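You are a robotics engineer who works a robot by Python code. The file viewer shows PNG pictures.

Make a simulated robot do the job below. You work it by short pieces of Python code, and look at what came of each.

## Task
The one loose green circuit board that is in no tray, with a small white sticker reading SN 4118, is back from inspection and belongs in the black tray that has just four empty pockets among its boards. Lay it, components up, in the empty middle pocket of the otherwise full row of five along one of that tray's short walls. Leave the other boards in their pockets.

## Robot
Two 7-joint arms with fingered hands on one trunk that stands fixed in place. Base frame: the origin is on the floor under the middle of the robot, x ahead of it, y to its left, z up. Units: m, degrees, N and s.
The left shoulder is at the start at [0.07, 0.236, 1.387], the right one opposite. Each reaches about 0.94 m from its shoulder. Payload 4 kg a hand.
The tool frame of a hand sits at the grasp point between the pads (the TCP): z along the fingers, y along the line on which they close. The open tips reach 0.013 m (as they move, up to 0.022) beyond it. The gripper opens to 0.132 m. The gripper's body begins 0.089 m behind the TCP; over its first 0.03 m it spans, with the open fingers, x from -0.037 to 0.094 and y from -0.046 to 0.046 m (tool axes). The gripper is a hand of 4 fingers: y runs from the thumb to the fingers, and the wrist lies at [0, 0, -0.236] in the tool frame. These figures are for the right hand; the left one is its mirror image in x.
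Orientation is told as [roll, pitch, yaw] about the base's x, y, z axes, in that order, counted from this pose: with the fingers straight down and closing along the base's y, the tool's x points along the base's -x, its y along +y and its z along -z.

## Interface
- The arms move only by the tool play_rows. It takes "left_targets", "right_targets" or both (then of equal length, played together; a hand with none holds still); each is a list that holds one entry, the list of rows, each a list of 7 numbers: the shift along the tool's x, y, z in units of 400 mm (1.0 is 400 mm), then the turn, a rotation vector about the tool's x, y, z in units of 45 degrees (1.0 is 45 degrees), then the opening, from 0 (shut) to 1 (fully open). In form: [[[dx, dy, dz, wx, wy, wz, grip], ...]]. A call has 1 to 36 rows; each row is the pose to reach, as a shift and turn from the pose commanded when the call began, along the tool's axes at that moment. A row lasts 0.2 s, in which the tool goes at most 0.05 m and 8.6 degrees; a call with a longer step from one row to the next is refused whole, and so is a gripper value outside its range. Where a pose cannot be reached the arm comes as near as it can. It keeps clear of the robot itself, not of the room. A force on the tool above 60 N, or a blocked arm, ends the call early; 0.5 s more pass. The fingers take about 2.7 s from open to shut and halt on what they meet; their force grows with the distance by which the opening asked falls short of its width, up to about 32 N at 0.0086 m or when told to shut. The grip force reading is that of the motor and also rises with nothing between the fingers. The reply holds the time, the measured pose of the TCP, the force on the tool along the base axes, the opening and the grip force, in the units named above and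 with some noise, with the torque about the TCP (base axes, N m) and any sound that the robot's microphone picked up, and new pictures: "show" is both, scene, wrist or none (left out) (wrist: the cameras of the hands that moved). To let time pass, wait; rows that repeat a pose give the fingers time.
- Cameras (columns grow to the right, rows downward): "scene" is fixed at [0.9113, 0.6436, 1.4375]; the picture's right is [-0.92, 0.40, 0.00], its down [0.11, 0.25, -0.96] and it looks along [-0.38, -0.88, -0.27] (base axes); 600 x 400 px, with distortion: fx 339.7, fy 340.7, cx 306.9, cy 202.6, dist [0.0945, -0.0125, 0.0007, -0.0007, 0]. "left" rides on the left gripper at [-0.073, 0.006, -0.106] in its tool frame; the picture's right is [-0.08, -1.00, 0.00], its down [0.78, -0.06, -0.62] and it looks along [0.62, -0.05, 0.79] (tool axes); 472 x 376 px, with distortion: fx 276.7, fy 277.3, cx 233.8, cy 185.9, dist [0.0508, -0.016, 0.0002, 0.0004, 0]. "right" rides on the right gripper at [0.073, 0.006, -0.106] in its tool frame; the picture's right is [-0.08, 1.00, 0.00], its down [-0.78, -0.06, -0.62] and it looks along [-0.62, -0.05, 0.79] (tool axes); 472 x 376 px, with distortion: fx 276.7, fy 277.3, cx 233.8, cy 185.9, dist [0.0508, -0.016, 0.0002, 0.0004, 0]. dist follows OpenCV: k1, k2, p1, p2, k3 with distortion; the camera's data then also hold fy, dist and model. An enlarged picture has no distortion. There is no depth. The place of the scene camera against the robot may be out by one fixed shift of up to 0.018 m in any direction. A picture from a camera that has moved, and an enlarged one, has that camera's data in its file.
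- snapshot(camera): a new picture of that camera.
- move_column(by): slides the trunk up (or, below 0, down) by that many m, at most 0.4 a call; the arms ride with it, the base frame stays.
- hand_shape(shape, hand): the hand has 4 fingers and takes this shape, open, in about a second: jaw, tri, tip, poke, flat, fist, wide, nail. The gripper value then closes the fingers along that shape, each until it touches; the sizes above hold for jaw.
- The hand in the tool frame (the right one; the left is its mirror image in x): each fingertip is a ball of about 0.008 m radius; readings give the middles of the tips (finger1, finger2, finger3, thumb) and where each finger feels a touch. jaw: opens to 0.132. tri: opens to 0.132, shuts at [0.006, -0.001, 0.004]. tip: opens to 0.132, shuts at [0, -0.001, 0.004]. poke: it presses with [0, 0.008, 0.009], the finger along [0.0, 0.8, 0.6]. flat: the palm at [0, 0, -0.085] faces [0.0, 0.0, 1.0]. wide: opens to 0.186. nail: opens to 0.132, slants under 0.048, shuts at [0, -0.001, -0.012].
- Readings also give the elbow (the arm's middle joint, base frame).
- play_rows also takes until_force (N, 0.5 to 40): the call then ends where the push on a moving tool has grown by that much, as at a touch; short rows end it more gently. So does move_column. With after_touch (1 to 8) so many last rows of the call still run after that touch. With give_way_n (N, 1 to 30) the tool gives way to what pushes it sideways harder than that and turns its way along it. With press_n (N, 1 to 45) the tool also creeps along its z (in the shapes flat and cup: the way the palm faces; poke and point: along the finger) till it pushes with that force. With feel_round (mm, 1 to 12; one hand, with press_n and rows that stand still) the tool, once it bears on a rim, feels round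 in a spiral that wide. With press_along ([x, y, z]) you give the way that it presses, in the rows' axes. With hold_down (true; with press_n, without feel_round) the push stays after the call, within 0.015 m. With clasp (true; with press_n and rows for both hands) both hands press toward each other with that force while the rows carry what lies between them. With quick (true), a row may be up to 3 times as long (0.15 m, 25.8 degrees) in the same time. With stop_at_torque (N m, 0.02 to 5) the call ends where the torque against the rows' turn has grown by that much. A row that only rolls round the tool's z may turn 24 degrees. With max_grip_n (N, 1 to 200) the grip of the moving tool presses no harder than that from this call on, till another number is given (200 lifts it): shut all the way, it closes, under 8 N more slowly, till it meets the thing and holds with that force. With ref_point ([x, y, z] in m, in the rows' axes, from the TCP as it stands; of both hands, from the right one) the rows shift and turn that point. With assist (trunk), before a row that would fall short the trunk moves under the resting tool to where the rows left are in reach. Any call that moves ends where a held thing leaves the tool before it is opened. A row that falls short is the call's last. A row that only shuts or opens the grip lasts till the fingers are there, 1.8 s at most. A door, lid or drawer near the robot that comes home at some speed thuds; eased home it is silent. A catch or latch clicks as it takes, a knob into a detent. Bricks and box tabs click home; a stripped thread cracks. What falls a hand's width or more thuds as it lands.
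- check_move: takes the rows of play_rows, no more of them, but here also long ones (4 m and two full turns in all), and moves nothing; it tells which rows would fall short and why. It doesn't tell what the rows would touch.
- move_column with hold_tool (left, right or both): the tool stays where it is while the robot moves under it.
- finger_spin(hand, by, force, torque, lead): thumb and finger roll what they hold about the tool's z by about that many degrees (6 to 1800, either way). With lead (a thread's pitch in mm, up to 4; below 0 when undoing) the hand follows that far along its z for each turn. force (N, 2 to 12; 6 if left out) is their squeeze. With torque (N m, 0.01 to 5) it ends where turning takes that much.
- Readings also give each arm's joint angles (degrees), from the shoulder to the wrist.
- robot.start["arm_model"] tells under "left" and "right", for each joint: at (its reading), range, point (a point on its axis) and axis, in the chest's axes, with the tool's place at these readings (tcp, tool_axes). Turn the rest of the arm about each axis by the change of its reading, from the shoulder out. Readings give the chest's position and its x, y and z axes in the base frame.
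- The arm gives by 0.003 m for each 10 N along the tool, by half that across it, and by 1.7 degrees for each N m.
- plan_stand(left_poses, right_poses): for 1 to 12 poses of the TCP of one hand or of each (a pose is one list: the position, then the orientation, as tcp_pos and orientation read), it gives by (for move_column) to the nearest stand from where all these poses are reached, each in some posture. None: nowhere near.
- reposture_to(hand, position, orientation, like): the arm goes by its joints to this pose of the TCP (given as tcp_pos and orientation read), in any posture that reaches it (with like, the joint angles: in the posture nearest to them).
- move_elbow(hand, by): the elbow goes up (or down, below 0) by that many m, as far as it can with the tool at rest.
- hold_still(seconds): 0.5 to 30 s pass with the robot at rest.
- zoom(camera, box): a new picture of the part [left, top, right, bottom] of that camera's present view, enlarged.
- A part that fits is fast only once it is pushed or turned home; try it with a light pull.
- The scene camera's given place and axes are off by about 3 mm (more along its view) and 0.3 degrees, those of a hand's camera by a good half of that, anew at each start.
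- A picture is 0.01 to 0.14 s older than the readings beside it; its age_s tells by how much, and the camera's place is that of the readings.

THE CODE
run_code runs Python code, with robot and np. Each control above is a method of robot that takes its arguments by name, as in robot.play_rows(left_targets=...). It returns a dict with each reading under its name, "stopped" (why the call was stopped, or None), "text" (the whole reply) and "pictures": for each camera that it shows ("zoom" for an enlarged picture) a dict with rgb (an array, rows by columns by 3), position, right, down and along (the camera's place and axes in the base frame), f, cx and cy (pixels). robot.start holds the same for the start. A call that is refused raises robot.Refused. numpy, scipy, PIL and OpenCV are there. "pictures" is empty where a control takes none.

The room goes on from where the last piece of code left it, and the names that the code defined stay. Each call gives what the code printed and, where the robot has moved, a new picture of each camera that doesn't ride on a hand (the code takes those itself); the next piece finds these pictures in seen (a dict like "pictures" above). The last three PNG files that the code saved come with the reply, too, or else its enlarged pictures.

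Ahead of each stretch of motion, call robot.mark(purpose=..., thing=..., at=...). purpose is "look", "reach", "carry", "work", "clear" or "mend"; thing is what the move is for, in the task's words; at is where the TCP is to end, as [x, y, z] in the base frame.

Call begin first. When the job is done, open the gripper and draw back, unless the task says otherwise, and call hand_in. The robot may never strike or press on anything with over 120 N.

Request:
begin()

```text
The code runs in /workdir/runs/start0.
t: 0.0
left_tcp_pos: [0.4857, 0.0074, 1.495]
left_orientation: [0.0, 0.0, -0.2]
left_wrist_force: [0.6, -0.2, -0.1]
left_wrist_torque: [0.0, 0.0, 0.01]
left_gripper_width: 0.1319
left_grip_force: 0.1
left_shape: jaw
left_fingertips: [[-0.0229, 0.0741, 0.0047], [0.0001, 0.0737, 0.0052], [0.0232, 0.0745, 0.0049], [-0.0004, -0.076, 0.0038]]
left_joint angles: [163.1, -12.7, -144.3, 68.8, -68.5, 90.1, -121.0]
left_elbow: [0.1906, 0.1378, 1.7007]
right_tcp_pos: [0.5032, -0.4242, 1.472]
right_orientation: [0.1, -0.1, -0.1]
right_wrist_force: [-0.6, 0.2, 0.6]
right_wrist_torque: [-0.07, 0.03, 0.03]
right_gripper_width: 0.1319
right_grip_force: 0.1
right_shape: jaw
right_fingertips: [[0.0228, 0.074, 0.0055], [0.0001, 0.0747, 0.0054], [-0.0229, 0.0744, 0.0046], [-0.0002, -0.0755, 0.0044]]
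right_joint angles: [158.7, 7.4, 141.5, 70.1, 78.9, 82.2, 130.4]
right_elbow: [0.2151, -0.3005, 1.6957]
trunk travel left (down, up): [-0.866, 0.074]
chest position: [0.0039, -0.0022, 1.385]
chest axes: [[1.0, -0.0004, -0.003], [0.0004, 1.0, 0.0014], [0.003, -0.0014, 1.0]]
at 0 s; pictures: scene
```

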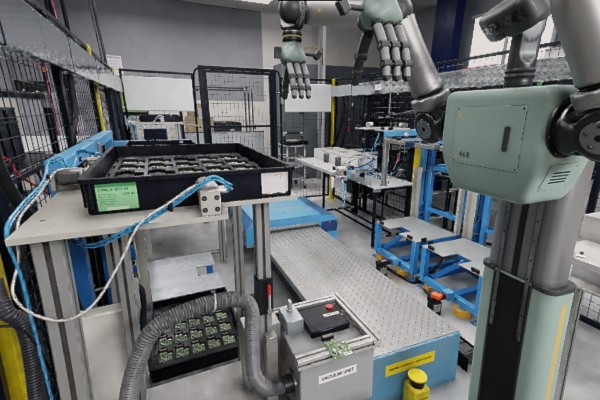

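```python
from PIL import Image
import numpy as np, cv2
def save(p,name,scale=1):
    im=Image.fromarray(p['rgb'])
    if scale!=1: im=im.resize((int(im.width*scale),int(im.height*scale)),Image.LANCZOS)
    im.save(name)
print(robot.start.keys())
print({k:v for k,v in robot.start['pictures']['scene'].items() if k!='rgb'})
L0=robot.snapshot(camera='left')['pictures']['left']; R0=robot.snapshot(camera='right')['pictures']['right']
S0=robot.snapshot(camera='scene')['pictures']['scene']
save(L0,'l0.png',2);save(R0,'r0.png',2);save(S0,'s0.png',2)
for p in (L0,R0): print({k:v for k,v in p.items() if k!='rgb'})
print(robot.start['arm_model'])
```

```text
dict_keys(['stopped', 'text', 't', 'left_tcp_pos', 'left_orientation', 'left_wrist_force', 'left_wrist_torque', 'left_gripper_width', 'left_grip_force', 'left_shape', 'left_fingertips', 'left_joint angles', 'left_elbow', 'right_tcp_pos', 'right_orientation', 'right_wrist_force', 'right_wrist_torque', 'right_gripper_width', 'right_grip_force', 'right_shape', 'right_fingertips', 'right_joint angles', 'right_elbow', 'trunk travel left (down, up)', 'chest position', 'chest axes', 'pictures', 'arm_model'])
{'position': array([0.9113, 0.6436, 1.4375]), 'right': array([-0.9177,  0.3973,  0.    ]), 'down': array([ 0.1063,  0.2455, -0.9636]), 'along': array([-0.3828, -0.8842, -0.2675]), 'f': 339.7, 'cx': 306.9, 'cy': 202.6, 'fy': 340.7, 'dist': array([ 0.0945, -0.0125,  0.0007, -0.0007,  0.    ]), 'model': 'radial', 'age_s': 0.117}
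{'position': array([0.5583, 0.0131, 1.6004]), 'right': array([ 0.0768, -0.9971, -0.0012]), 'down': array([-0.7833, -0.0611,  0.6186]), 'along': array([-0.6169, -0.0466, -0.7857]), 'f': 276.7, 'cx': 233.8, 'cy': 185.9, 'fy': 277.3, 'dist': array([ 0.0508, -0.016 ,  0.0002,  0.0004,  0.    ]), 'model': 'radial', 'age_s': 0.016}
{'position': array([ 0.4303, -0.419 ,  1.578 ]), 'right': array([0.0778, 0.9969, 0.001 ]), 'down': array([ 0.7849, -0.062 ,  0.6165]), 'along': array([ 0.6146, -0.0472, -0.7874]), 'f': 276.7, 'cx': 233.8, 'cy': 185.9, 'fy': 277.3, 'dist': array([ 0.0508, -0.016 ,  0.0002,  0.0004,  0.    ]), 'model': 'radial', 'age_s': 0.016}
{'left': {'at': [163.15, -12.72, -144.3, 68.83, -68.54, 90.08, -120.97], 'range': [[-66.0, 170.0], [-23.0, 147.0], [-147.0, 147.0], [2.0, 144.0], [-84.0, 84.0], [-115.0, 115.0], [-172.0, 172.0]], 'point': [[0.0659, 0.1642, 0.0002], [0.0659, 0.2375, 0.0001], [0.0951, 0.2147, 0.0975], [0.1864, 0.1436, 0.3137], [0.4081, -0.0274, 0.3468], [0.4754, 0.013, 0.3472], [0.4757, 0.0128, 0.2922]], 'axis': [[0.0, -1.0, 0.0014], [-0.9579, 0.0004, 0.287], [-0.28, 0.2189, -0.9347], [0.6103, 0.7922, 0.0027], [0.0065, -0.0016, -1.0], [-0.514, 0.8578, -0.0047], [-0.0053, 0.0024, 1.0]], 'slides': [False, False, False, False, False, False, False], 'tcp': [0.4767, 0.0124, 0.1108], 'tool_axes': [[-1.0, 0.0007, -0.0053], [0.0007, 1.0, -0.0023], [0.0053, -0.0024, -1.0]]}, 'right': {'at': [158.74, 7.4, 141.5, 70.14, 78.87, 82.2, 130.35], 'range': [[-66.0, 170.0], [-23.0, 147.0], [-147.0, 147.0], [2.0, 144.0], [-84.0, 84.0], [-115.0, 115.0], [-172.0, 172.0]], 'point': [[0.0659, -0.1603, 0.0007], [0.0659, -0.2336, 0.0008], [0.1031, -0.2468, 0.0972], [0.2118, -0.2972, 0.3111], [0.4337, -0.4693, 0.3366], [0.493, -0.419, 0.3263], [0.4934, -0.4191, 0.2713]],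 'axis': [[0.0, -1.0, 0.0014], [0.933, -0.0005, -0.3598], [0.3568, -0.1274, 0.9255], [0.617, 0.776, -0.131], [0.0973, 0.09, 0.9912], [-0.6471, 0.7624, -0.0057], [0.0063, -0.0022, -1.0]], 'slides': [False, False, False, False, False, False, False], 'tcp': [0.4945, -0.4195, 0.0899], 'tool_axes': [[-1.0, 0.0005, -0.0063], [0.0005, 1.0, -0.0022], [0.0063, -0.0022, -1.0]]}}
at 0 s; pictures: l0.png, r0.png, s0.png
```

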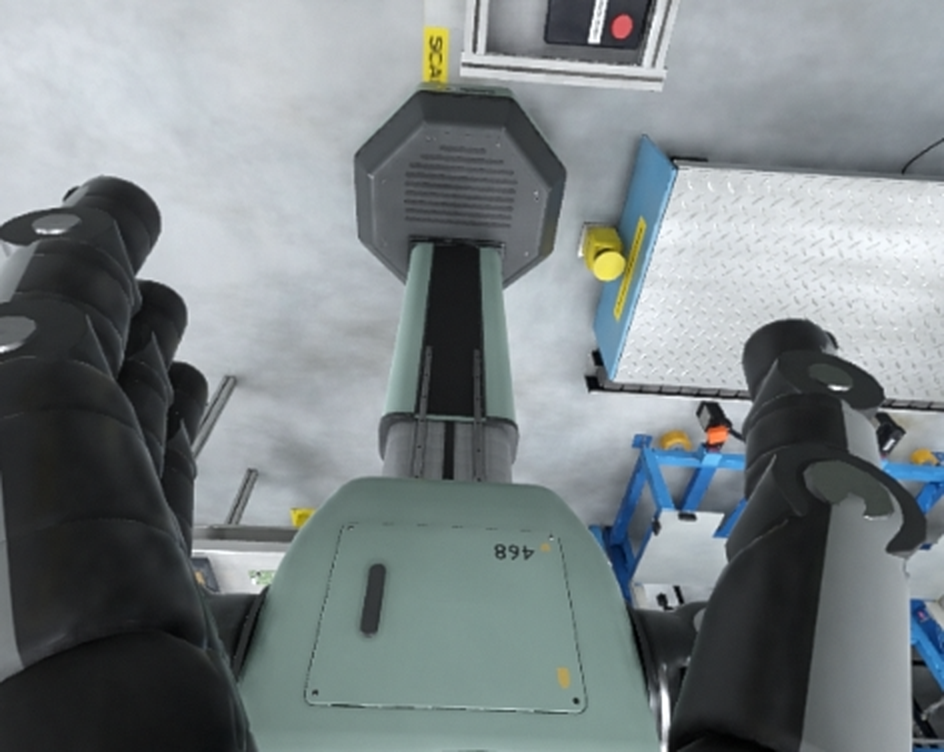

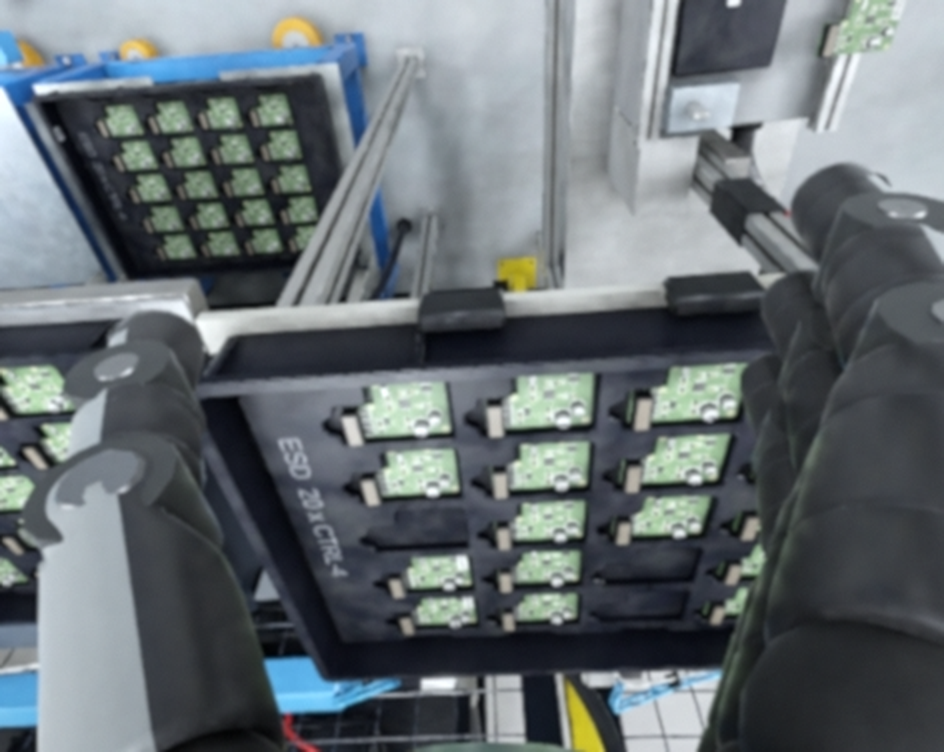

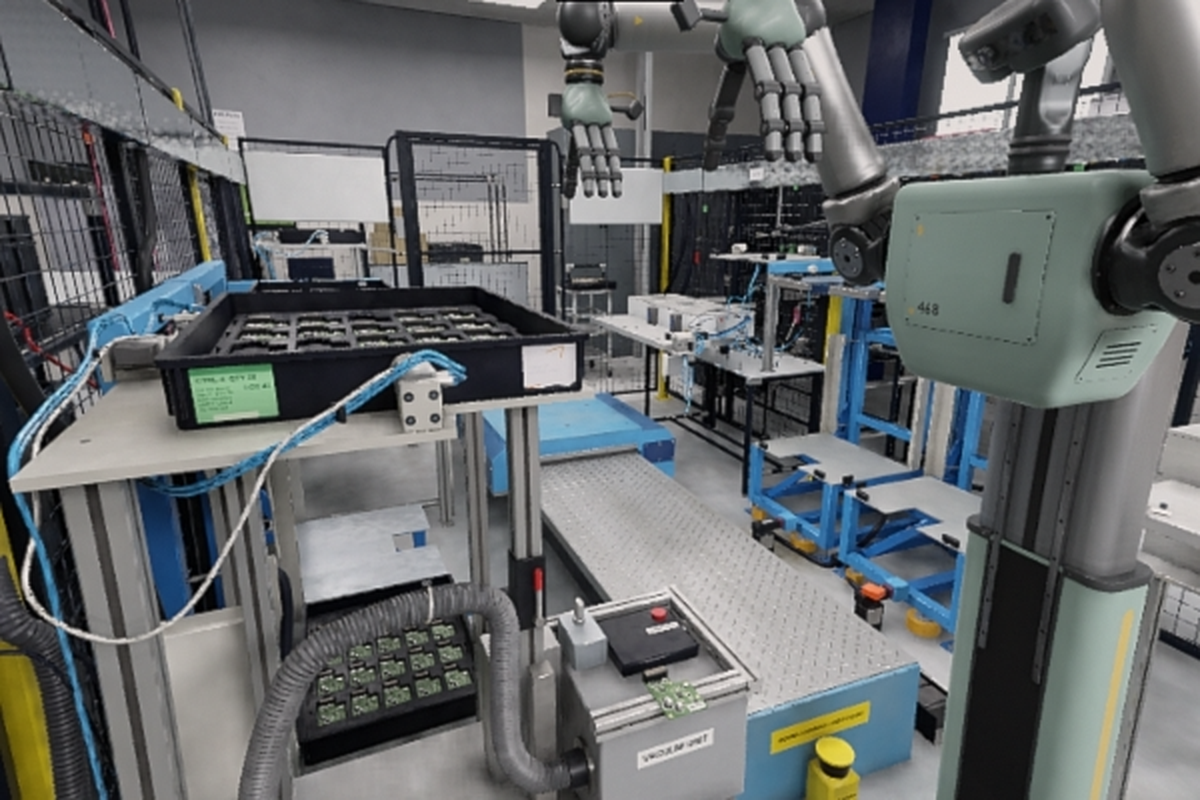

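```python
Z1=robot.zoom(camera='scene',box=[300,320,380,374])['pictures']['zoom']
Z2=robot.zoom(camera='right',box=[390,0,472,66])['pictures']['zoom']
Z3=robot.zoom(camera='scene',box=[70,120,300,230])['pictures']['zoom']
for p in (Z1,Z2,Z3): print(p['rgb'].shape,{k:v for k,v in p.items() if k!='rgb'})
save(Z1,'z1.png',1.5);save(Z2,'z2.png',1.5);save(Z3,'z3.png',2)
```

```text
(396, 600, 3) {'position': array([0.9113, 0.6436, 1.4375]), 'right': array([-0.9177,  0.3973,  0.    ]), 'down': array([ 0.1063,  0.2455, -0.9636]), 'along': array([-0.3828, -0.8842, -0.2675]), 'f': 2584.2, 'cx': 51.7, 'cy': -875.8, 'age_s': 0.117}
(376, 472, 3) {'position': array([ 0.4303, -0.419 ,  1.578 ]), 'right': array([0.0778, 0.9969, 0.001 ]), 'down': array([ 0.7849, -0.062 ,  0.6165]), 'along': array([ 0.6146, -0.0472, -0.7874]), 'f': 1614.1, 'cx': -879.4, 'cy': 1052.3, 'age_s': 0.016}
(396, 600, 3) {'position': array([0.9113, 0.6436, 1.4375]), 'right': array([-0.9177,  0.3973,  0.    ]), 'down': array([ 0.1063,  0.2455, -0.9636]), 'along': array([-0.3828, -0.8842, -0.2675]), 'f': 924.1, 'cx': 618.6, 'cy': 272.1, 'age_s': 0.117}
at 0 s; pictures: z1.png, z2.png, z3.png
```

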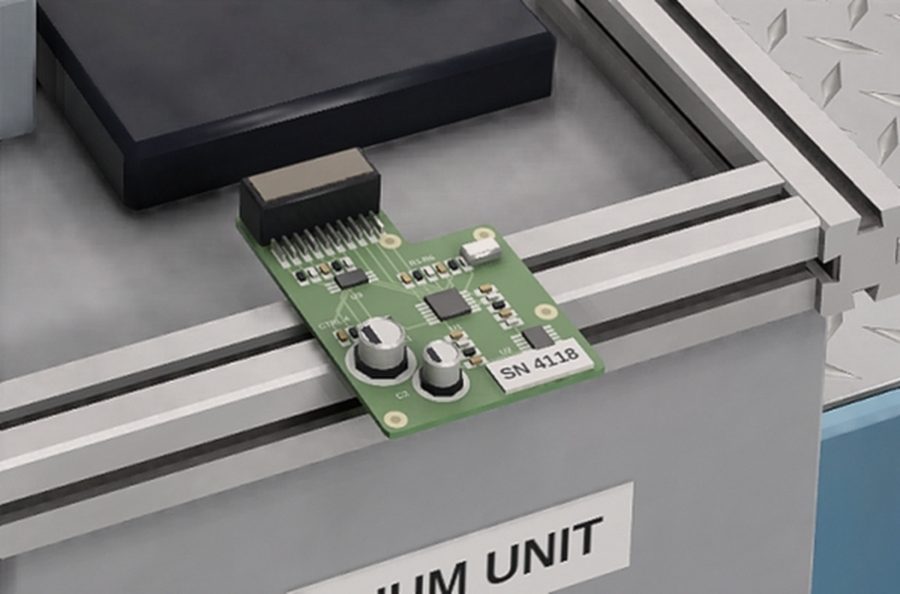

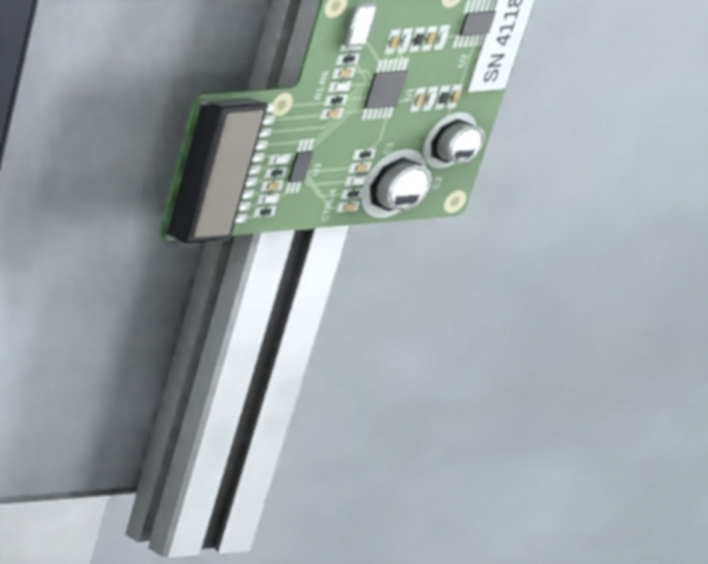

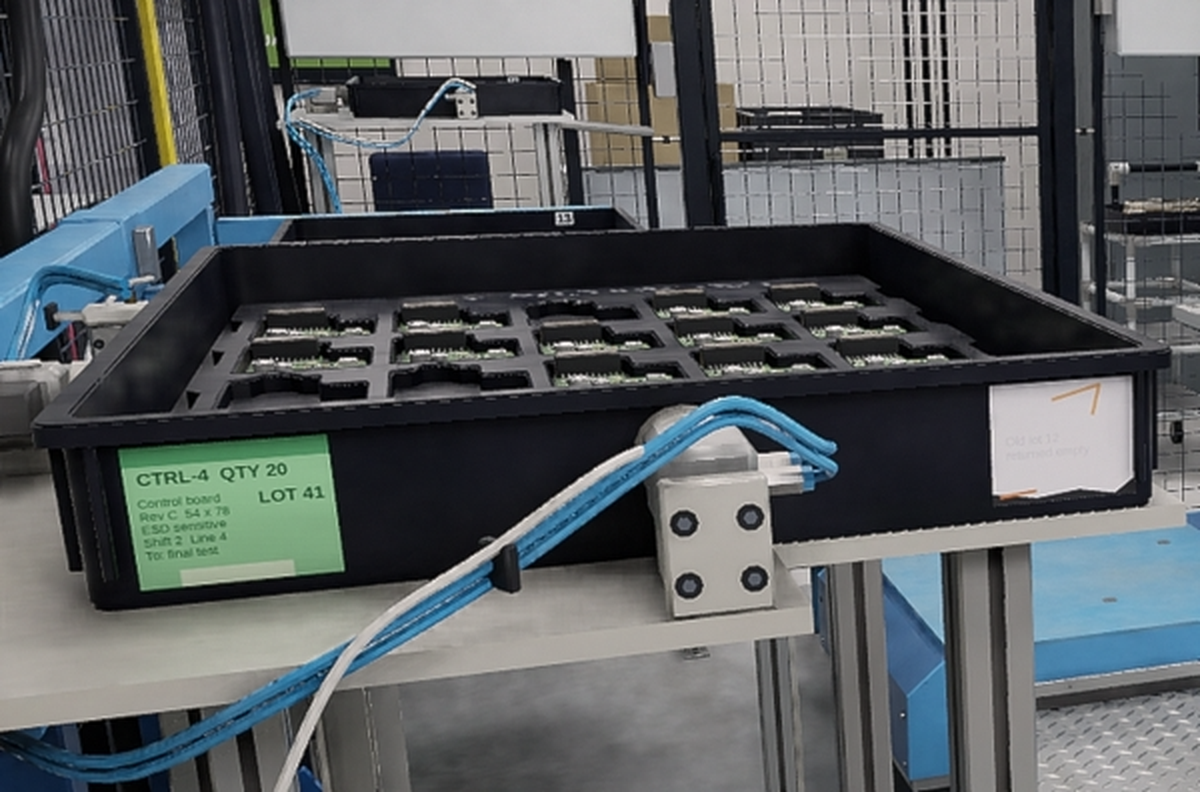

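```python
Z4=robot.zoom(camera='right',box=[130,160,400,350])['pictures']['zoom']
Z5=robot.zoom(camera='right',box=[150,215,270,310])['pictures']['zoom']
Z6=robot.zoom(camera='right',box=[0,130,140,330])['pictures']['zoom']
for p in (Z4,Z5,Z6): print(p['rgb'].shape,{k:v for k,v in p.items() if k!='rgb'})
def gam(p,name,scale=2,g=0.6):
    a=(255*(p['rgb']/255.)**g).astype(np.uint8)
    im=Image.fromarray(a); im=im.resize((int(im.width*scale),int(im.height*scale)),Image.LANCZOS); im.save(name)
gam(Z4,'z4.png',2.5,0.75);gam(Z5,'z5.png',2.5,0.75);gam(Z6,'z6.png',2,0.75)
```

```text
(376, 472, 3) {'position': array([ 0.4303, -0.419 ,  1.578 ]), 'right': array([0.0778, 0.9969, 0.001 ]), 'down': array([ 0.7849, -0.062 ,  0.6165]), 'along': array([ 0.6146, -0.0472, -0.7874]), 'f': 489.9, 'cx': 182.4, 'cy': 68.3, 'age_s': 0.016}
(376, 472, 3) {'position': array([ 0.4303, -0.419 ,  1.578 ]), 'right': array([0.0778, 0.9969, 0.001 ]), 'down': array([ 0.7849, -0.062 ,  0.6165]), 'along': array([ 0.6146, -0.0472, -0.7874]), 'f': 1092.6, 'cx': 329.3, 'cy': -111.0, 'age_s': 0.016}
(376, 472, 3) {'position': array([ 0.4303, -0.419 ,  1.578 ]), 'right': array([0.0778, 0.9969, 0.001 ]), 'down': array([ 0.7849, -0.062 ,  0.6165]), 'along': array([ 0.6146, -0.0472, -0.7874]), 'f': 529.0, 'cx': 447.3, 'cy': 105.9, 'age_s': 0.016}
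at 0 s; pictures: z4.png, z5.png, z6.png
```

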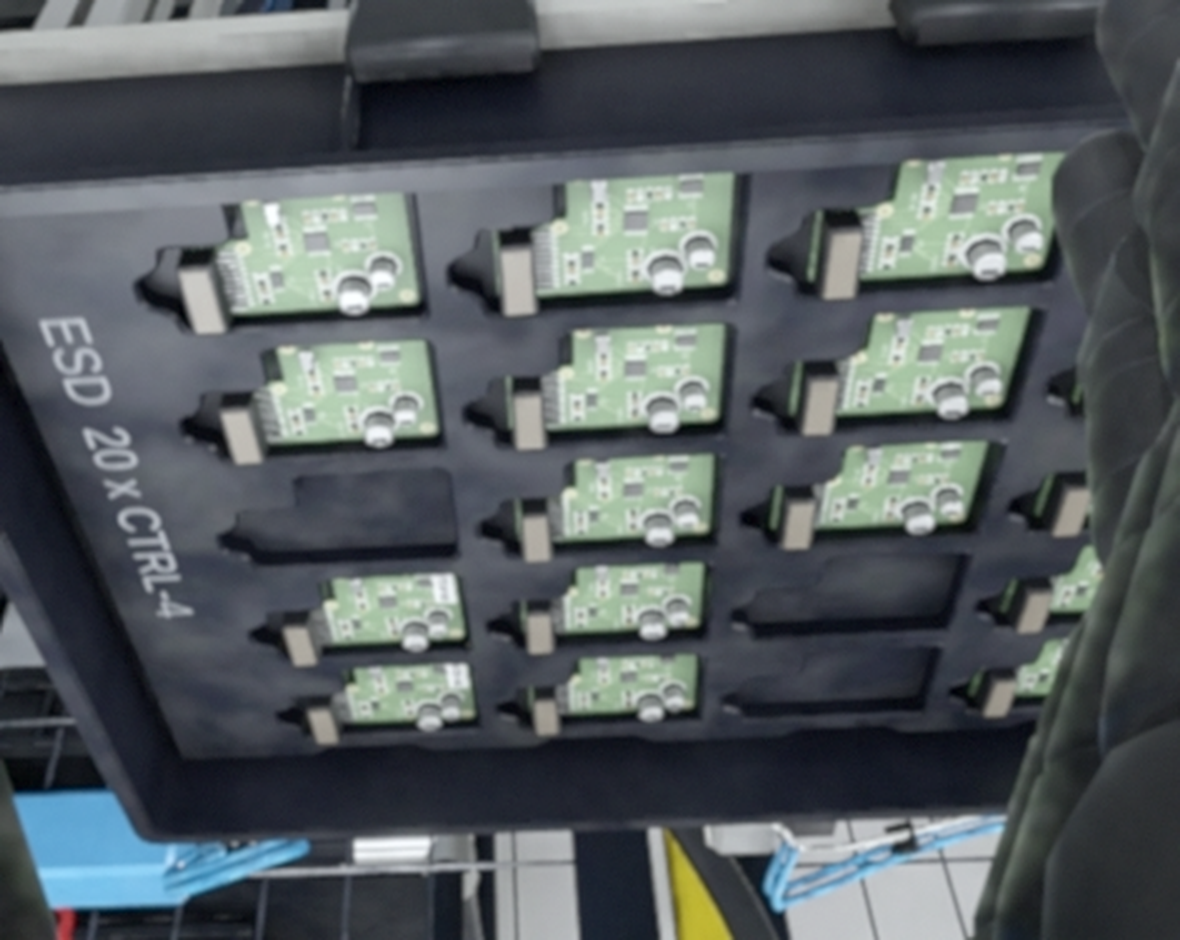

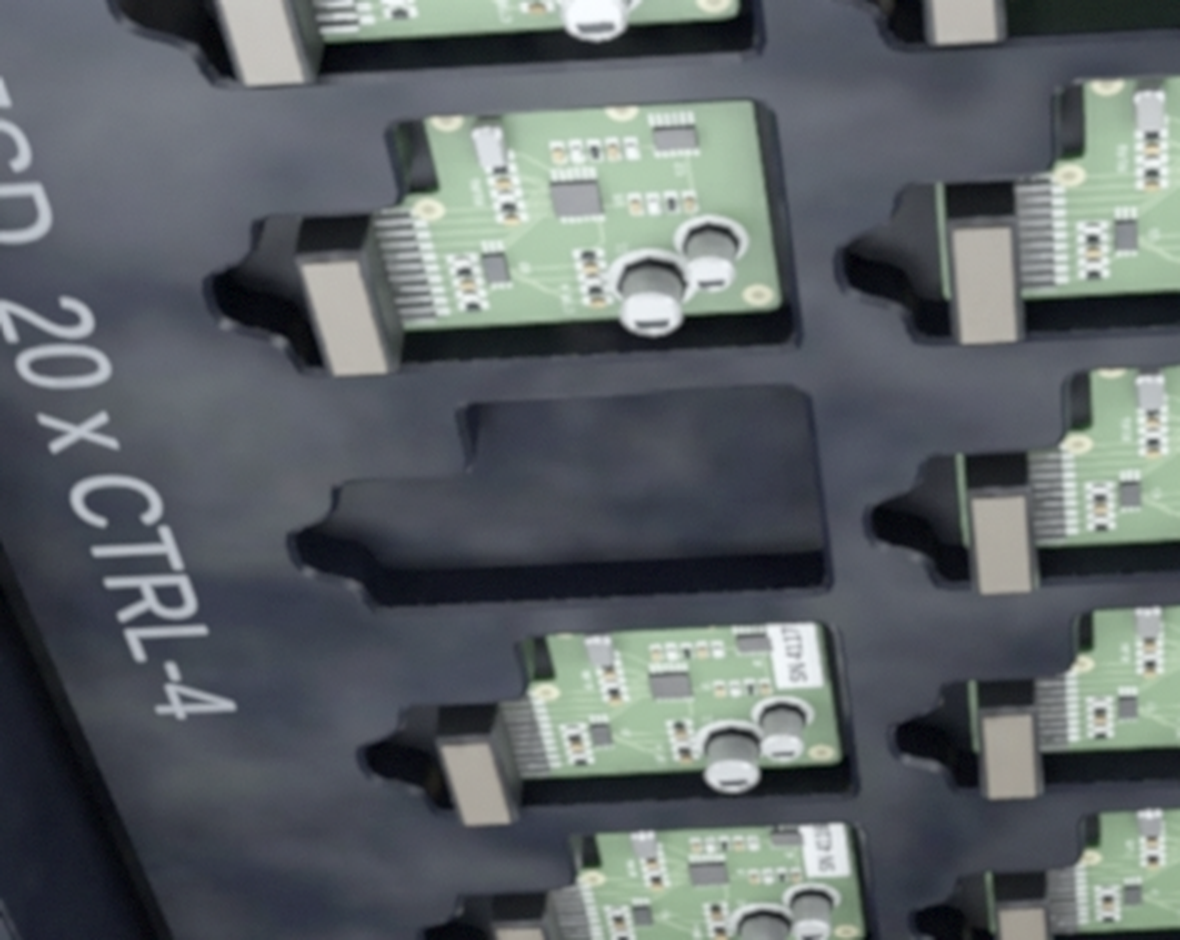

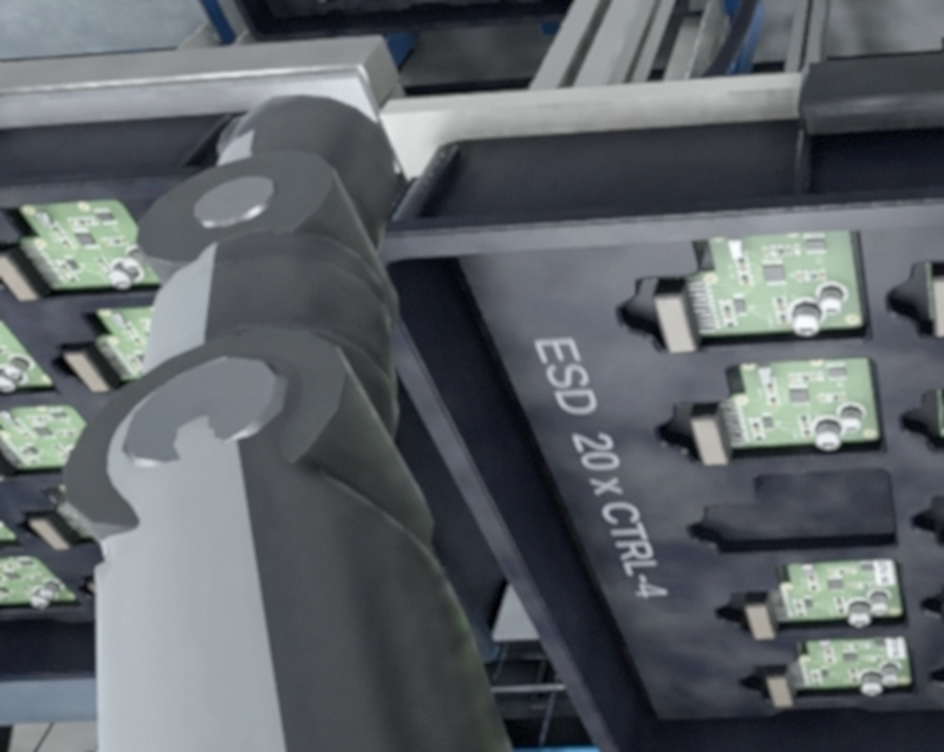

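```python
from scipy.spatial.transform import Rotation as Rot
from scipy.optimize import least_squares
np.set_printoptions(precision=4,suppress=True,linewidth=160)
def ray(p,u,v):
    fy=p.get('fy',p['f'])
    if 'dist' in p:
        K=np.array([[p['f'],0,p['cx']],[0,fy,p['cy']],[0,0,1.]])
        x,y=cv2.undistortPoints(np.array([[[u,v]]],float),K,np.array(p['dist'],float))[0,0]
    else: x,y=(u-p['cx'])/p['f'],(v-p['cy'])/fy
    d=x*np.array(p['right'])+y*np.array(p['down'])+np.array(p['along'])
    return np.array(p['position'],float),d/np.linalg.norm(d)
def proj(p,X):
    X=np.atleast_2d(X)-np.array(p['position'])
    c=np.stack([X@p['right'],X@p['down'],X@p['along']],1)
    x,y=c[:,0]/c[:,2],c[:,1]/c[:,2]
    if 'dist' in p:
        k1,k2,p1,p2,k3=p['dist'];r2=x*x+y*y;s=1+k1*r2+k2*r2**2+k3*r2**3
        x,y=x*s+2*p1*x*y+p2*(r2+2*x*x),y*s+p1*(r2+2*y*y)+2*p2*x*y
    return np.stack([p['f']*x+p['cx'],p.get('fy',p['f'])*y+p['cy']],1)
def onz(p,u,v,z):
    o,d=ray(p,u,v);return o+d*(z-o[2])/d[2]
def tri(rs):
    A=np.zeros((3,3));b=np.zeros(3)
    for o,d in rs:
        M=np.eye(3)-np.outer(d,d);A+=M;b+=M@o
    X=np.linalg.solve(A,b)
    return X,[np.linalg.norm((np.eye(3)-np.outer(d,d))@(X-o)) for o,d in rs]
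def un(u,v,s): return (u+0.5)/s-0.5,(v+0.5)/s-0.5
for n,a,b in [('A',(390,241),(283,104)),('B',(484,235),(336,6)),('D',(396,420),(455,202)),('corner',(388,436),(464,219)),
  ('ctop1',(248,177),(195,236)),('ctop2',(356,149),(227,110)),('ctop3',(374,171),(263,110)),('ctop4',(266,201),(232,234))]:
    print(n,*tri([ray(Z1,*un(*a,1.5)),ray(Z2,*un(*b,1.5))]))
Z7=robot.zoom(camera='scene',box=[150,140,210,180])['pictures']['zoom']
Z8=robot.zoom(camera='scene',box=[290,270,400,380])['pictures']['zoom']
Z9=robot.zoom(camera='scene',box=[200,140,260,180])['pictures']['zoom']
gam(Z7,'z7.png',2,0.6);gam(Z8,'z8.png',2,1);gam(Z9,'z9.png',2,0.6)
```

```text
A [ 0.5466 -0.019   0.8625] [np.float64(0.000607812765712689), np.float64(0.0006078127657125095)]
B [ 0.526  -0.0126  0.8623] [np.float64(0.0005076523604742548), np.float64(0.0005076523604741405)]
D [0.5726 0.0329 0.8623] [np.float64(0.000574869557146613), np.float64(0.0005748695571465655)]
corner [0.5766 0.0366 0.8625] [np.float64(0.00043979742052171035), np.float64(0.00043979742052179606)]
ctop1 [ 0.5731 -0.0384  0.8739] [np.float64(0.0006315912410516792), np.float64(0.0006315912410517374)]
ctop2 [ 0.5452 -0.0386  0.8731] [np.float64(0.0007263747901150083), np.float64(0.0007263747901150594)]
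ctop3 [ 0.5456 -0.0296  0.8734] [np.float64(0.00041784612823872057), np.float64(0.00041784612823854536)]
ctop4 [ 0.5732 -0.0291  0.874 ] [np.float64(0.0005157104214422915), np.float64(0.000515710421442211)]
at 0 s; pictures: z7.png, z8.png, z9.png
```

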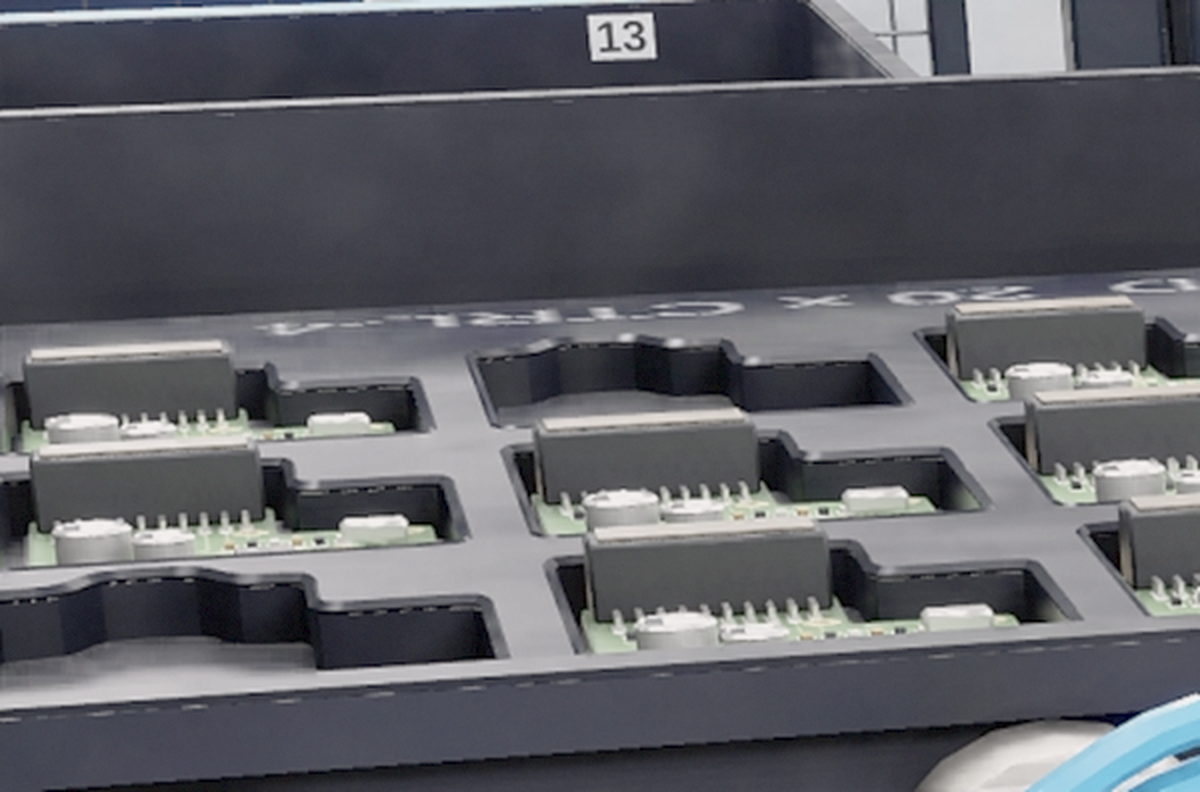

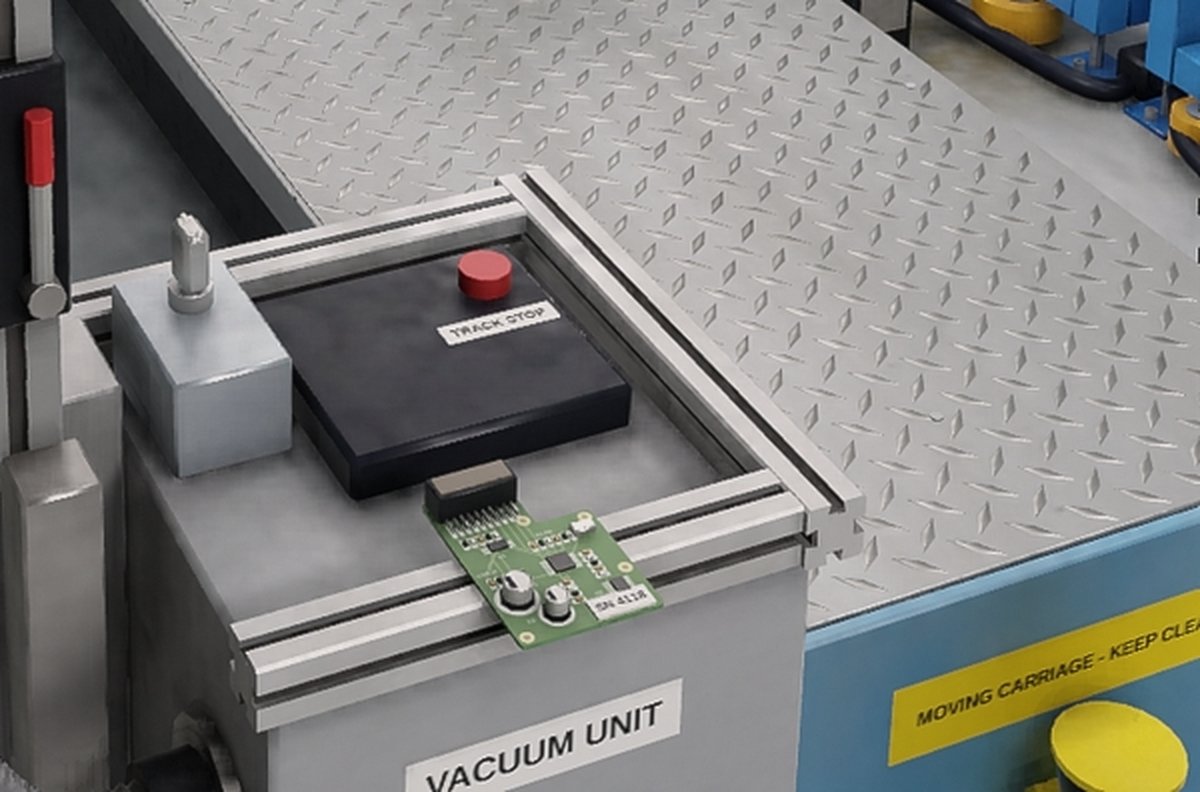

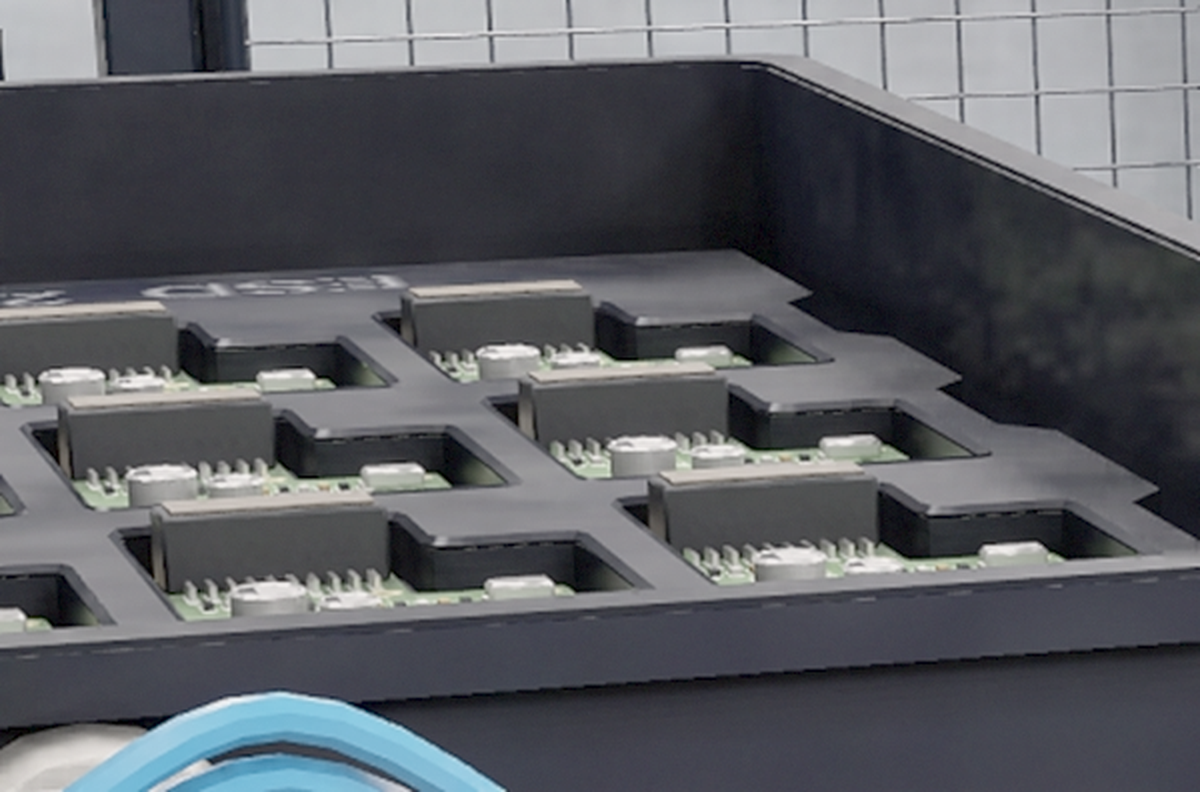

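```python
for n,a,b in [('XY',(500,427),(831,588)),('xY',(912,405),(808,385)),('step',(875,352),(458,405)),('inner',(745,358),(468,472)),('tab',(728,339),(333,483)),('tabX',(466,352),(372,608)),
   ('c2a',(957,305),(358,371)),('c2top',(1130,297),(301,263))]:
    print(n,*tri([ray(Z7,*un(*a,2)),ray(Z5,*un(*b,2.5))]))
# tray rim corners
print('rim near -y',*tri([ray(Z9,*un(790,55,2)),ray(Z6,*un(372,238,2))]))
print('rim far -y',*tri([ray(Z3,*un(210,245,2)),ray(Z4,*un(145,840,2.5))]))
for n,(u,v) in dict(nearY=(1170,345),farY=(33,428)).items():
    for z in (1.27,1.28,1.29): print(n,onz(Z3,*un(u,v,2),z))
# rail
for u,v in [(232,625),(252,655),(770,468),(803,500),(862,495),(530,167)]:
    print('rail',onz(Z8,*un(u,v,2),0.8608))
for u,v in [(388,436),(606,371),(498,228),(399,250),(236,222)]:
    print('board',onz(Z1,*un(u,v,1.5),0.8624))
print('toggle',*tri([ray(Z8,*un(187,218,2)),ray(R0,*un(700,115,2))]))
print('blackbox',*tri([ray(Z8,*un(352,460,2)),ray(R0,*un(770,66,2))]))
```

```text
XY [ 0.8652 -0.4514  1.2801] [np.float64(0.00035729005799564454), np.float64(0.000357290057996111)]
xY [ 0.8055 -0.4507  1.2803] [np.float64(4.130648833833262e-05), np.float64(4.130648833821046e-05)]
step [ 0.805  -0.5109  1.2808] [np.float64(0.00034842925408226205), np.float64(0.00034842925408234445)]
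inner [ 0.8247 -0.5124  1.2804] [np.float64(7.747029379043506e-05), np.float64(7.747029379034333e-05)]
tab [ 0.8254 -0.5365  1.2806] [np.float64(0.00012034715775108606), np.float64(0.00012034715775112608)]
tabX [ 0.8654 -0.5371  1.28  ] [np.float64(0.0007022677645172159), np.float64(0.0007022677645174601)]
c2a [ 0.7898 -0.5249  1.2855] [np.float64(0.0002043328857472162), np.float64(0.00020433288574711128)]
c2top [ 0.7618 -0.5289  1.2852] [np.float64(0.00030704025266134054), np.float64(0.00030704025266184757)]
rim near -y [ 0.6356 -0.6053  1.3134] [np.float64(0.001277734973644079), np.float64(0.0012777349736443865)]
rim far -y [ 1.0321 -0.6158  1.314 ] [np.float64(0.0012291743457226534), np.float64(0.0012291743457226519)]
nearY [ 0.5415 -0.305   1.27  ]
nearY [ 0.5636 -0.2484  1.28  ]
nearY [ 0.5857 -0.1917  1.29  ]
farY [ 1.0804 -0.2955  1.27  ]
farY [ 1.0703 -0.2395  1.28  ]
farY [ 1.0602 -0.1834  1.29  ]
rail [ 0.6586 -0.0127  0.8608]
rail [0.6578 0.0029 0.8608]
rail [ 0.4514 -0.0116  0.8608]
rail [0.4506 0.0082 0.8608]
rail [0.4299 0.0141 0.8608]
rail [ 0.4325 -0.2302  0.8608]
board [0.577  0.0364 0.8624]
board [0.5244 0.0374 0.8624]
board [ 0.5224 -0.0135  0.8624]
board [ 0.5467 -0.0157  0.8624]
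board [ 0.5763 -0.0392  0.8624]
toggle [ 0.6118 -0.1744  0.9098] [np.float64(0.001126743298161536), np.float64(0.0011267432981615204)]
blackbox [ 0.582  -0.0846  0.8531] [np.float64(0.0010996208034863113), np.float64(0.0010996208034865199)]
at 0 s; pictures: none, as the robot has not moved
```

```python
R00=np.diag([-1.,1,-1])
def Rof(o): return Rot.from_euler('xyz',o,degrees=True).as_matrix()@R00
def oof(R): return Rot.from_matrix(R@R00.T).as_euler('xyz',degrees=True)
Pb=np.array([0.559,-0.034,0.871]); Pp=np.array([0.848,-0.527,1.283])
for yaw in (0,180):
    for th in (25,30,35,40,45,50,55):
        o=[0,-th if yaw==0 else th,yaw]
        out=[]
        for P in (Pb,Pp,Pp+[0,0,0.06]):
            r=robot.plan_stand(right_poses=[list(P)+o])
            out.append(r.get('by', r['text']))
        print(yaw,th,out)
print(r)
```

```text
0 25 [0.0, None, None]
0 30 [0.0, None, None]
0 35 [0.0, None, None]
0 40 [0.0, None, None]
0 45 [0.0, None, None]
0 50 [0.0, 0.0, 0.0]
0 55 [0.0, 0.0, 0.0]
180 25 [0.0, None, None]
180 30 [0.0, None, None]
180 35 [0.0, None, None]
180 40 [0.0, None, None]
180 45 [0.0, None, None]
180 50 [0.0, 0.0, 0.0]
180 55 [0.0, 0.0, 0.0]
{'stopped': None, 'text': 'by: 0.0', 'by': 0.0, 'pictures': {}}
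at 0 s; pictures: scene
```

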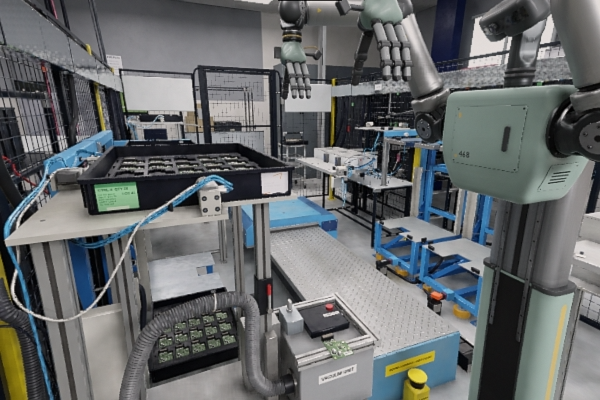

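```python
AM=robot.start['arm_model']['right']
def FK(q,chest=None,axes=None,allp=False):
    chest=np.array(robot.start['chest position']) if chest is None else np.array(chest)
    C=np.array(robot.start['chest axes']).T if axes is None else np.array(axes).T
    R=np.eye(3);t=np.zeros(3);pts=[]
    for i in range(7):
        a=np.array(AM['axis'][i]);a=a/np.linalg.norm(a);p=np.array(AM['point'][i])
        pts.append(chest+C@(R@p+t))
        Ri=Rot.from_rotvec(a*np.radians(q[i]-AM['at'][i])).as_matrix()
        t=R@(p-Ri@p)+t;R=R@Ri
    P=chest+C@(R@np.array(AM['tcp'])+t);RR=C@R@np.array(AM['tool_axes']).T
    return (P,RR,np.array(pts)) if allp else (P,RR)
print(FK(AM['at'],allp=True))
lo,hi=np.array(AM['range']).T
def IK(P,R,q0,dz=0,w=1e-5):
    ch=np.array(robot.start['chest position'])+[0,0,dz]
    def f(q):
        p,r=FK(q,ch);return np.r_[p-P,0.2*Rot.from_matrix(r@R.T).as_rotvec(),w*(q-q0)]
    s=least_squares(f,np.clip(q0,lo+1.1,hi-1.1),bounds=(lo+1,hi-1))
    return s.x,np.linalg.norm(s.fun[:6])
rng=np.random.default_rng(0)
def Rhand(th,phi=0,yaw=0): return Rot.from_euler('z',yaw,degrees=True).as_matrix()@Rot.from_euler('x',-phi,degrees=True).as_matrix()@Rof([0,th,180])
for th,phi in [(30,12),(35,12),(40,12),(45,12),(45,0)]:
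    best=[]
    for k in range(10):
        q,e=IK(np.array([0.84,-0.525,1.297]),Rhand(th,phi),rng.uniform(lo,hi),0.04,1e-6);best.append((round(e,4),tuple(q.round(0))))
    best.sort();print(th,phi,[ (b[0],np.array(b[1])) for b in best[:3]])
# size check with right camera only
for z in (1.264,1.274,1.284):
    a=onz(Z5,*un(783,308,2.5),z);b=onz(Z5,*un(757,294,2.5),z);c=onz(Z5,*un(428,208,2.5),z);print(z,a,b,c,np.linalg.norm(b-c))
print(np.linalg.norm(np.array([0.5466,-0.019,0.8625])-[0.5726,0.0329,0.8623]))
print('button',*tri([ray(Z8,*un(485,265,2)),ray(L0,*un(622,26,2))]))
print('bb',*tri([ray(Z8,*un(630,385,2)),ray(L0,*un(545,42,2))]))
print('railend',*tri([ray(Z8,*un(862,495,2)),ray(L0,*un(461,76,2))]))
```

```text
(array([ 0.4985, -0.422 ,  1.4728]), array([[-1.    ,  0.0009,  0.0033],
       [ 0.0009,  1.    , -0.0008],
       [-0.0033, -0.0008, -1.    ]]), array([[ 0.0697, -0.1625,  1.3853],
       [ 0.0697, -0.2358,  1.3853],
       [ 0.1072, -0.2492,  1.4815],
       [ 0.2165, -0.2999,  1.695 ],
       [ 0.4384, -0.4721,  1.7196],
       [ 0.4977, -0.4219,  1.7092],
       [ 0.4979, -0.4219,  1.6542]]))
30 12 [(np.float64(0.0), array([ 91.,  17.,  10.,  10.,  27., -67.,  39.])), (np.float64(0.0065), array([106.,  19., 146.,  18.,  39.,  45., -74.])), (np.float64(0.0065), array([106.,  19., 146.,  18.,  39.,  45., -74.]))]
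35 12 [(np.float64(0.0), array([ 74.,  19.,   9.,  40.,   0., -78.,  64.])), (np.float64(0.0), array([ 75.,  17.,  11.,  39.,  14., -77.,  50.])), (np.float64(0.0), array([ 81.,  28.,  -6.,  28., -40., -68., 105.]))]
40 12 [(np.float64(0.0), array([ 69.,  16.,  15.,  48.,   9., -77.,  53.])), (np.float64(0.0), array([ 69.,  23.,  10.,  46., -25., -75.,  87.])), (np.float64(0.0), array([ 71.,  25.,   6.,  43., -33., -72.,  96.]))]
45 12 [(np.float64(0.0), array([ 64.,  20.,  16.,  54., -18., -74.,  77.])), (np.float64(0.0), array([ 66.,  13.,  21.,  54.,  13., -74.,  44.])), (np.float64(0.0), array([ 67.,  12.,  22.,  53.,  19., -74.,  38.]))]
45 0 [(np.float64(0.0), array([ -60.,  145.,   19.,   48.,  -11.,   29., -134.])), (np.float64(0.0), array([ -60.,  146.,   16.,   48.,   -8.,   29., -131.])), (np.float64(0.0), array([ 71.,  14.,  30.,  48.,   7., -77.,  50.]))]
1.264 [ 0.8047 -0.4551  1.264 ] [ 0.8006 -0.4593  1.264 ] [ 0.7742 -0.5129  1.264 ] 0.05970864108632928
1.274 [ 0.7928 -0.454   1.274 ] [ 0.7888 -0.4581  1.274 ] [ 0.7632 -0.5099  1.274 ] 0.05780709200714683
1.284 [ 0.7808 -0.4528  1.284 ] [ 0.777  -0.4568  1.284 ] [ 0.7523 -0.5069  1.284 ] 0.05590554292796452
0.0580486864623137
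button [ 0.486  -0.1655  0.8629] [np.float64(0.0014635912961807399), np.float64(0.0014635912961807923)]
bb [ 0.4644 -0.0837  0.8528] [np.float64(0.0022401290156203006), np.float64(0.0022401290156203)]
railend [0.4239 0.0106 0.8568] [np.float64(0.002720120713481004), np.float64(0.00272012071348112)]
at 0 s; pictures: none, as the robot has not moved
```

```python
robot.mark(purpose='reach',thing='loose green circuit board SN 4118',at=[0.557,-0.034,0.873])
r=robot.hand_shape(shape='tip',hand='right'); print(r['text']); last=r
R1=robot.snapshot(camera='right')['pictures']['right']; gam(R1,'r1.png',2,0.8)
Za=robot.zoom(camera='scene',box=[255,20,345,110])['pictures']['zoom']; gam(Za,'za.png',2,0.8)
Zb=robot.zoom(camera='right',box=[330,150,472,330])['pictures']['zoom']; gam(Zb,'zb.png',2,0.7)
```

```text
t: 0.9
left_tcp_pos: [0.4862, 0.0071, 1.4934]
left_orientation: [0.1, 0.1, -0.1]
left_wrist_force: [0.3, -0.1, -0.4]
left_wrist_torque: [0.0, 0.0, 0.0]
left_gripper_width: 0.1319
left_grip_force: 0.1
left_shape: jaw
left_fingertips: [[-0.0229, 0.0741, 0.0047], [0.0001, 0.0737, 0.0052], [0.0232, 0.0745, 0.0049], [-0.0004, -0.076, 0.0038]]
left_joint angles: [163.2, -13.0, -144.7, 68.7, -68.2, 90.5, -121.0]
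left_elbow: [0.1908, 0.1405, 1.6981]
right_tcp_pos: [0.5036, -0.4237, 1.4722]
right_orientation: [0.2, -0.1, 0.0]
right_wrist_force: [0.1, -0.5, -0.3]
right_wrist_torque: [0.0, 0.04, -0.01]
right_gripper_width: 0.132
right_grip_force: 0.1
right_shape: tip
right_fingertips: [[0.0231, 0.1001, -0.0097], [0.0001, 0.0747, 0.0054], [-0.0222, 0.0999, -0.0101], [-0.0001, -0.0757, 0.0038]]
right_joint angles: [158.8, 7.7, 141.9, 70.0, 78.7, 82.6, 130.5]
right_elbow: [0.2148, -0.3008, 1.6945]
trunk travel left (down, up): [-0.866, 0.074]
chest position: [0.0039, -0.0021, 1.385]
chest axes: [[1.0, 0.0001, -0.0029], [-0.0001, 1.0, 0.0014], [0.0029, -0.0014, 1.0]]
at 1 s; pictures: scene, r1.png, za.png, zb.png
```

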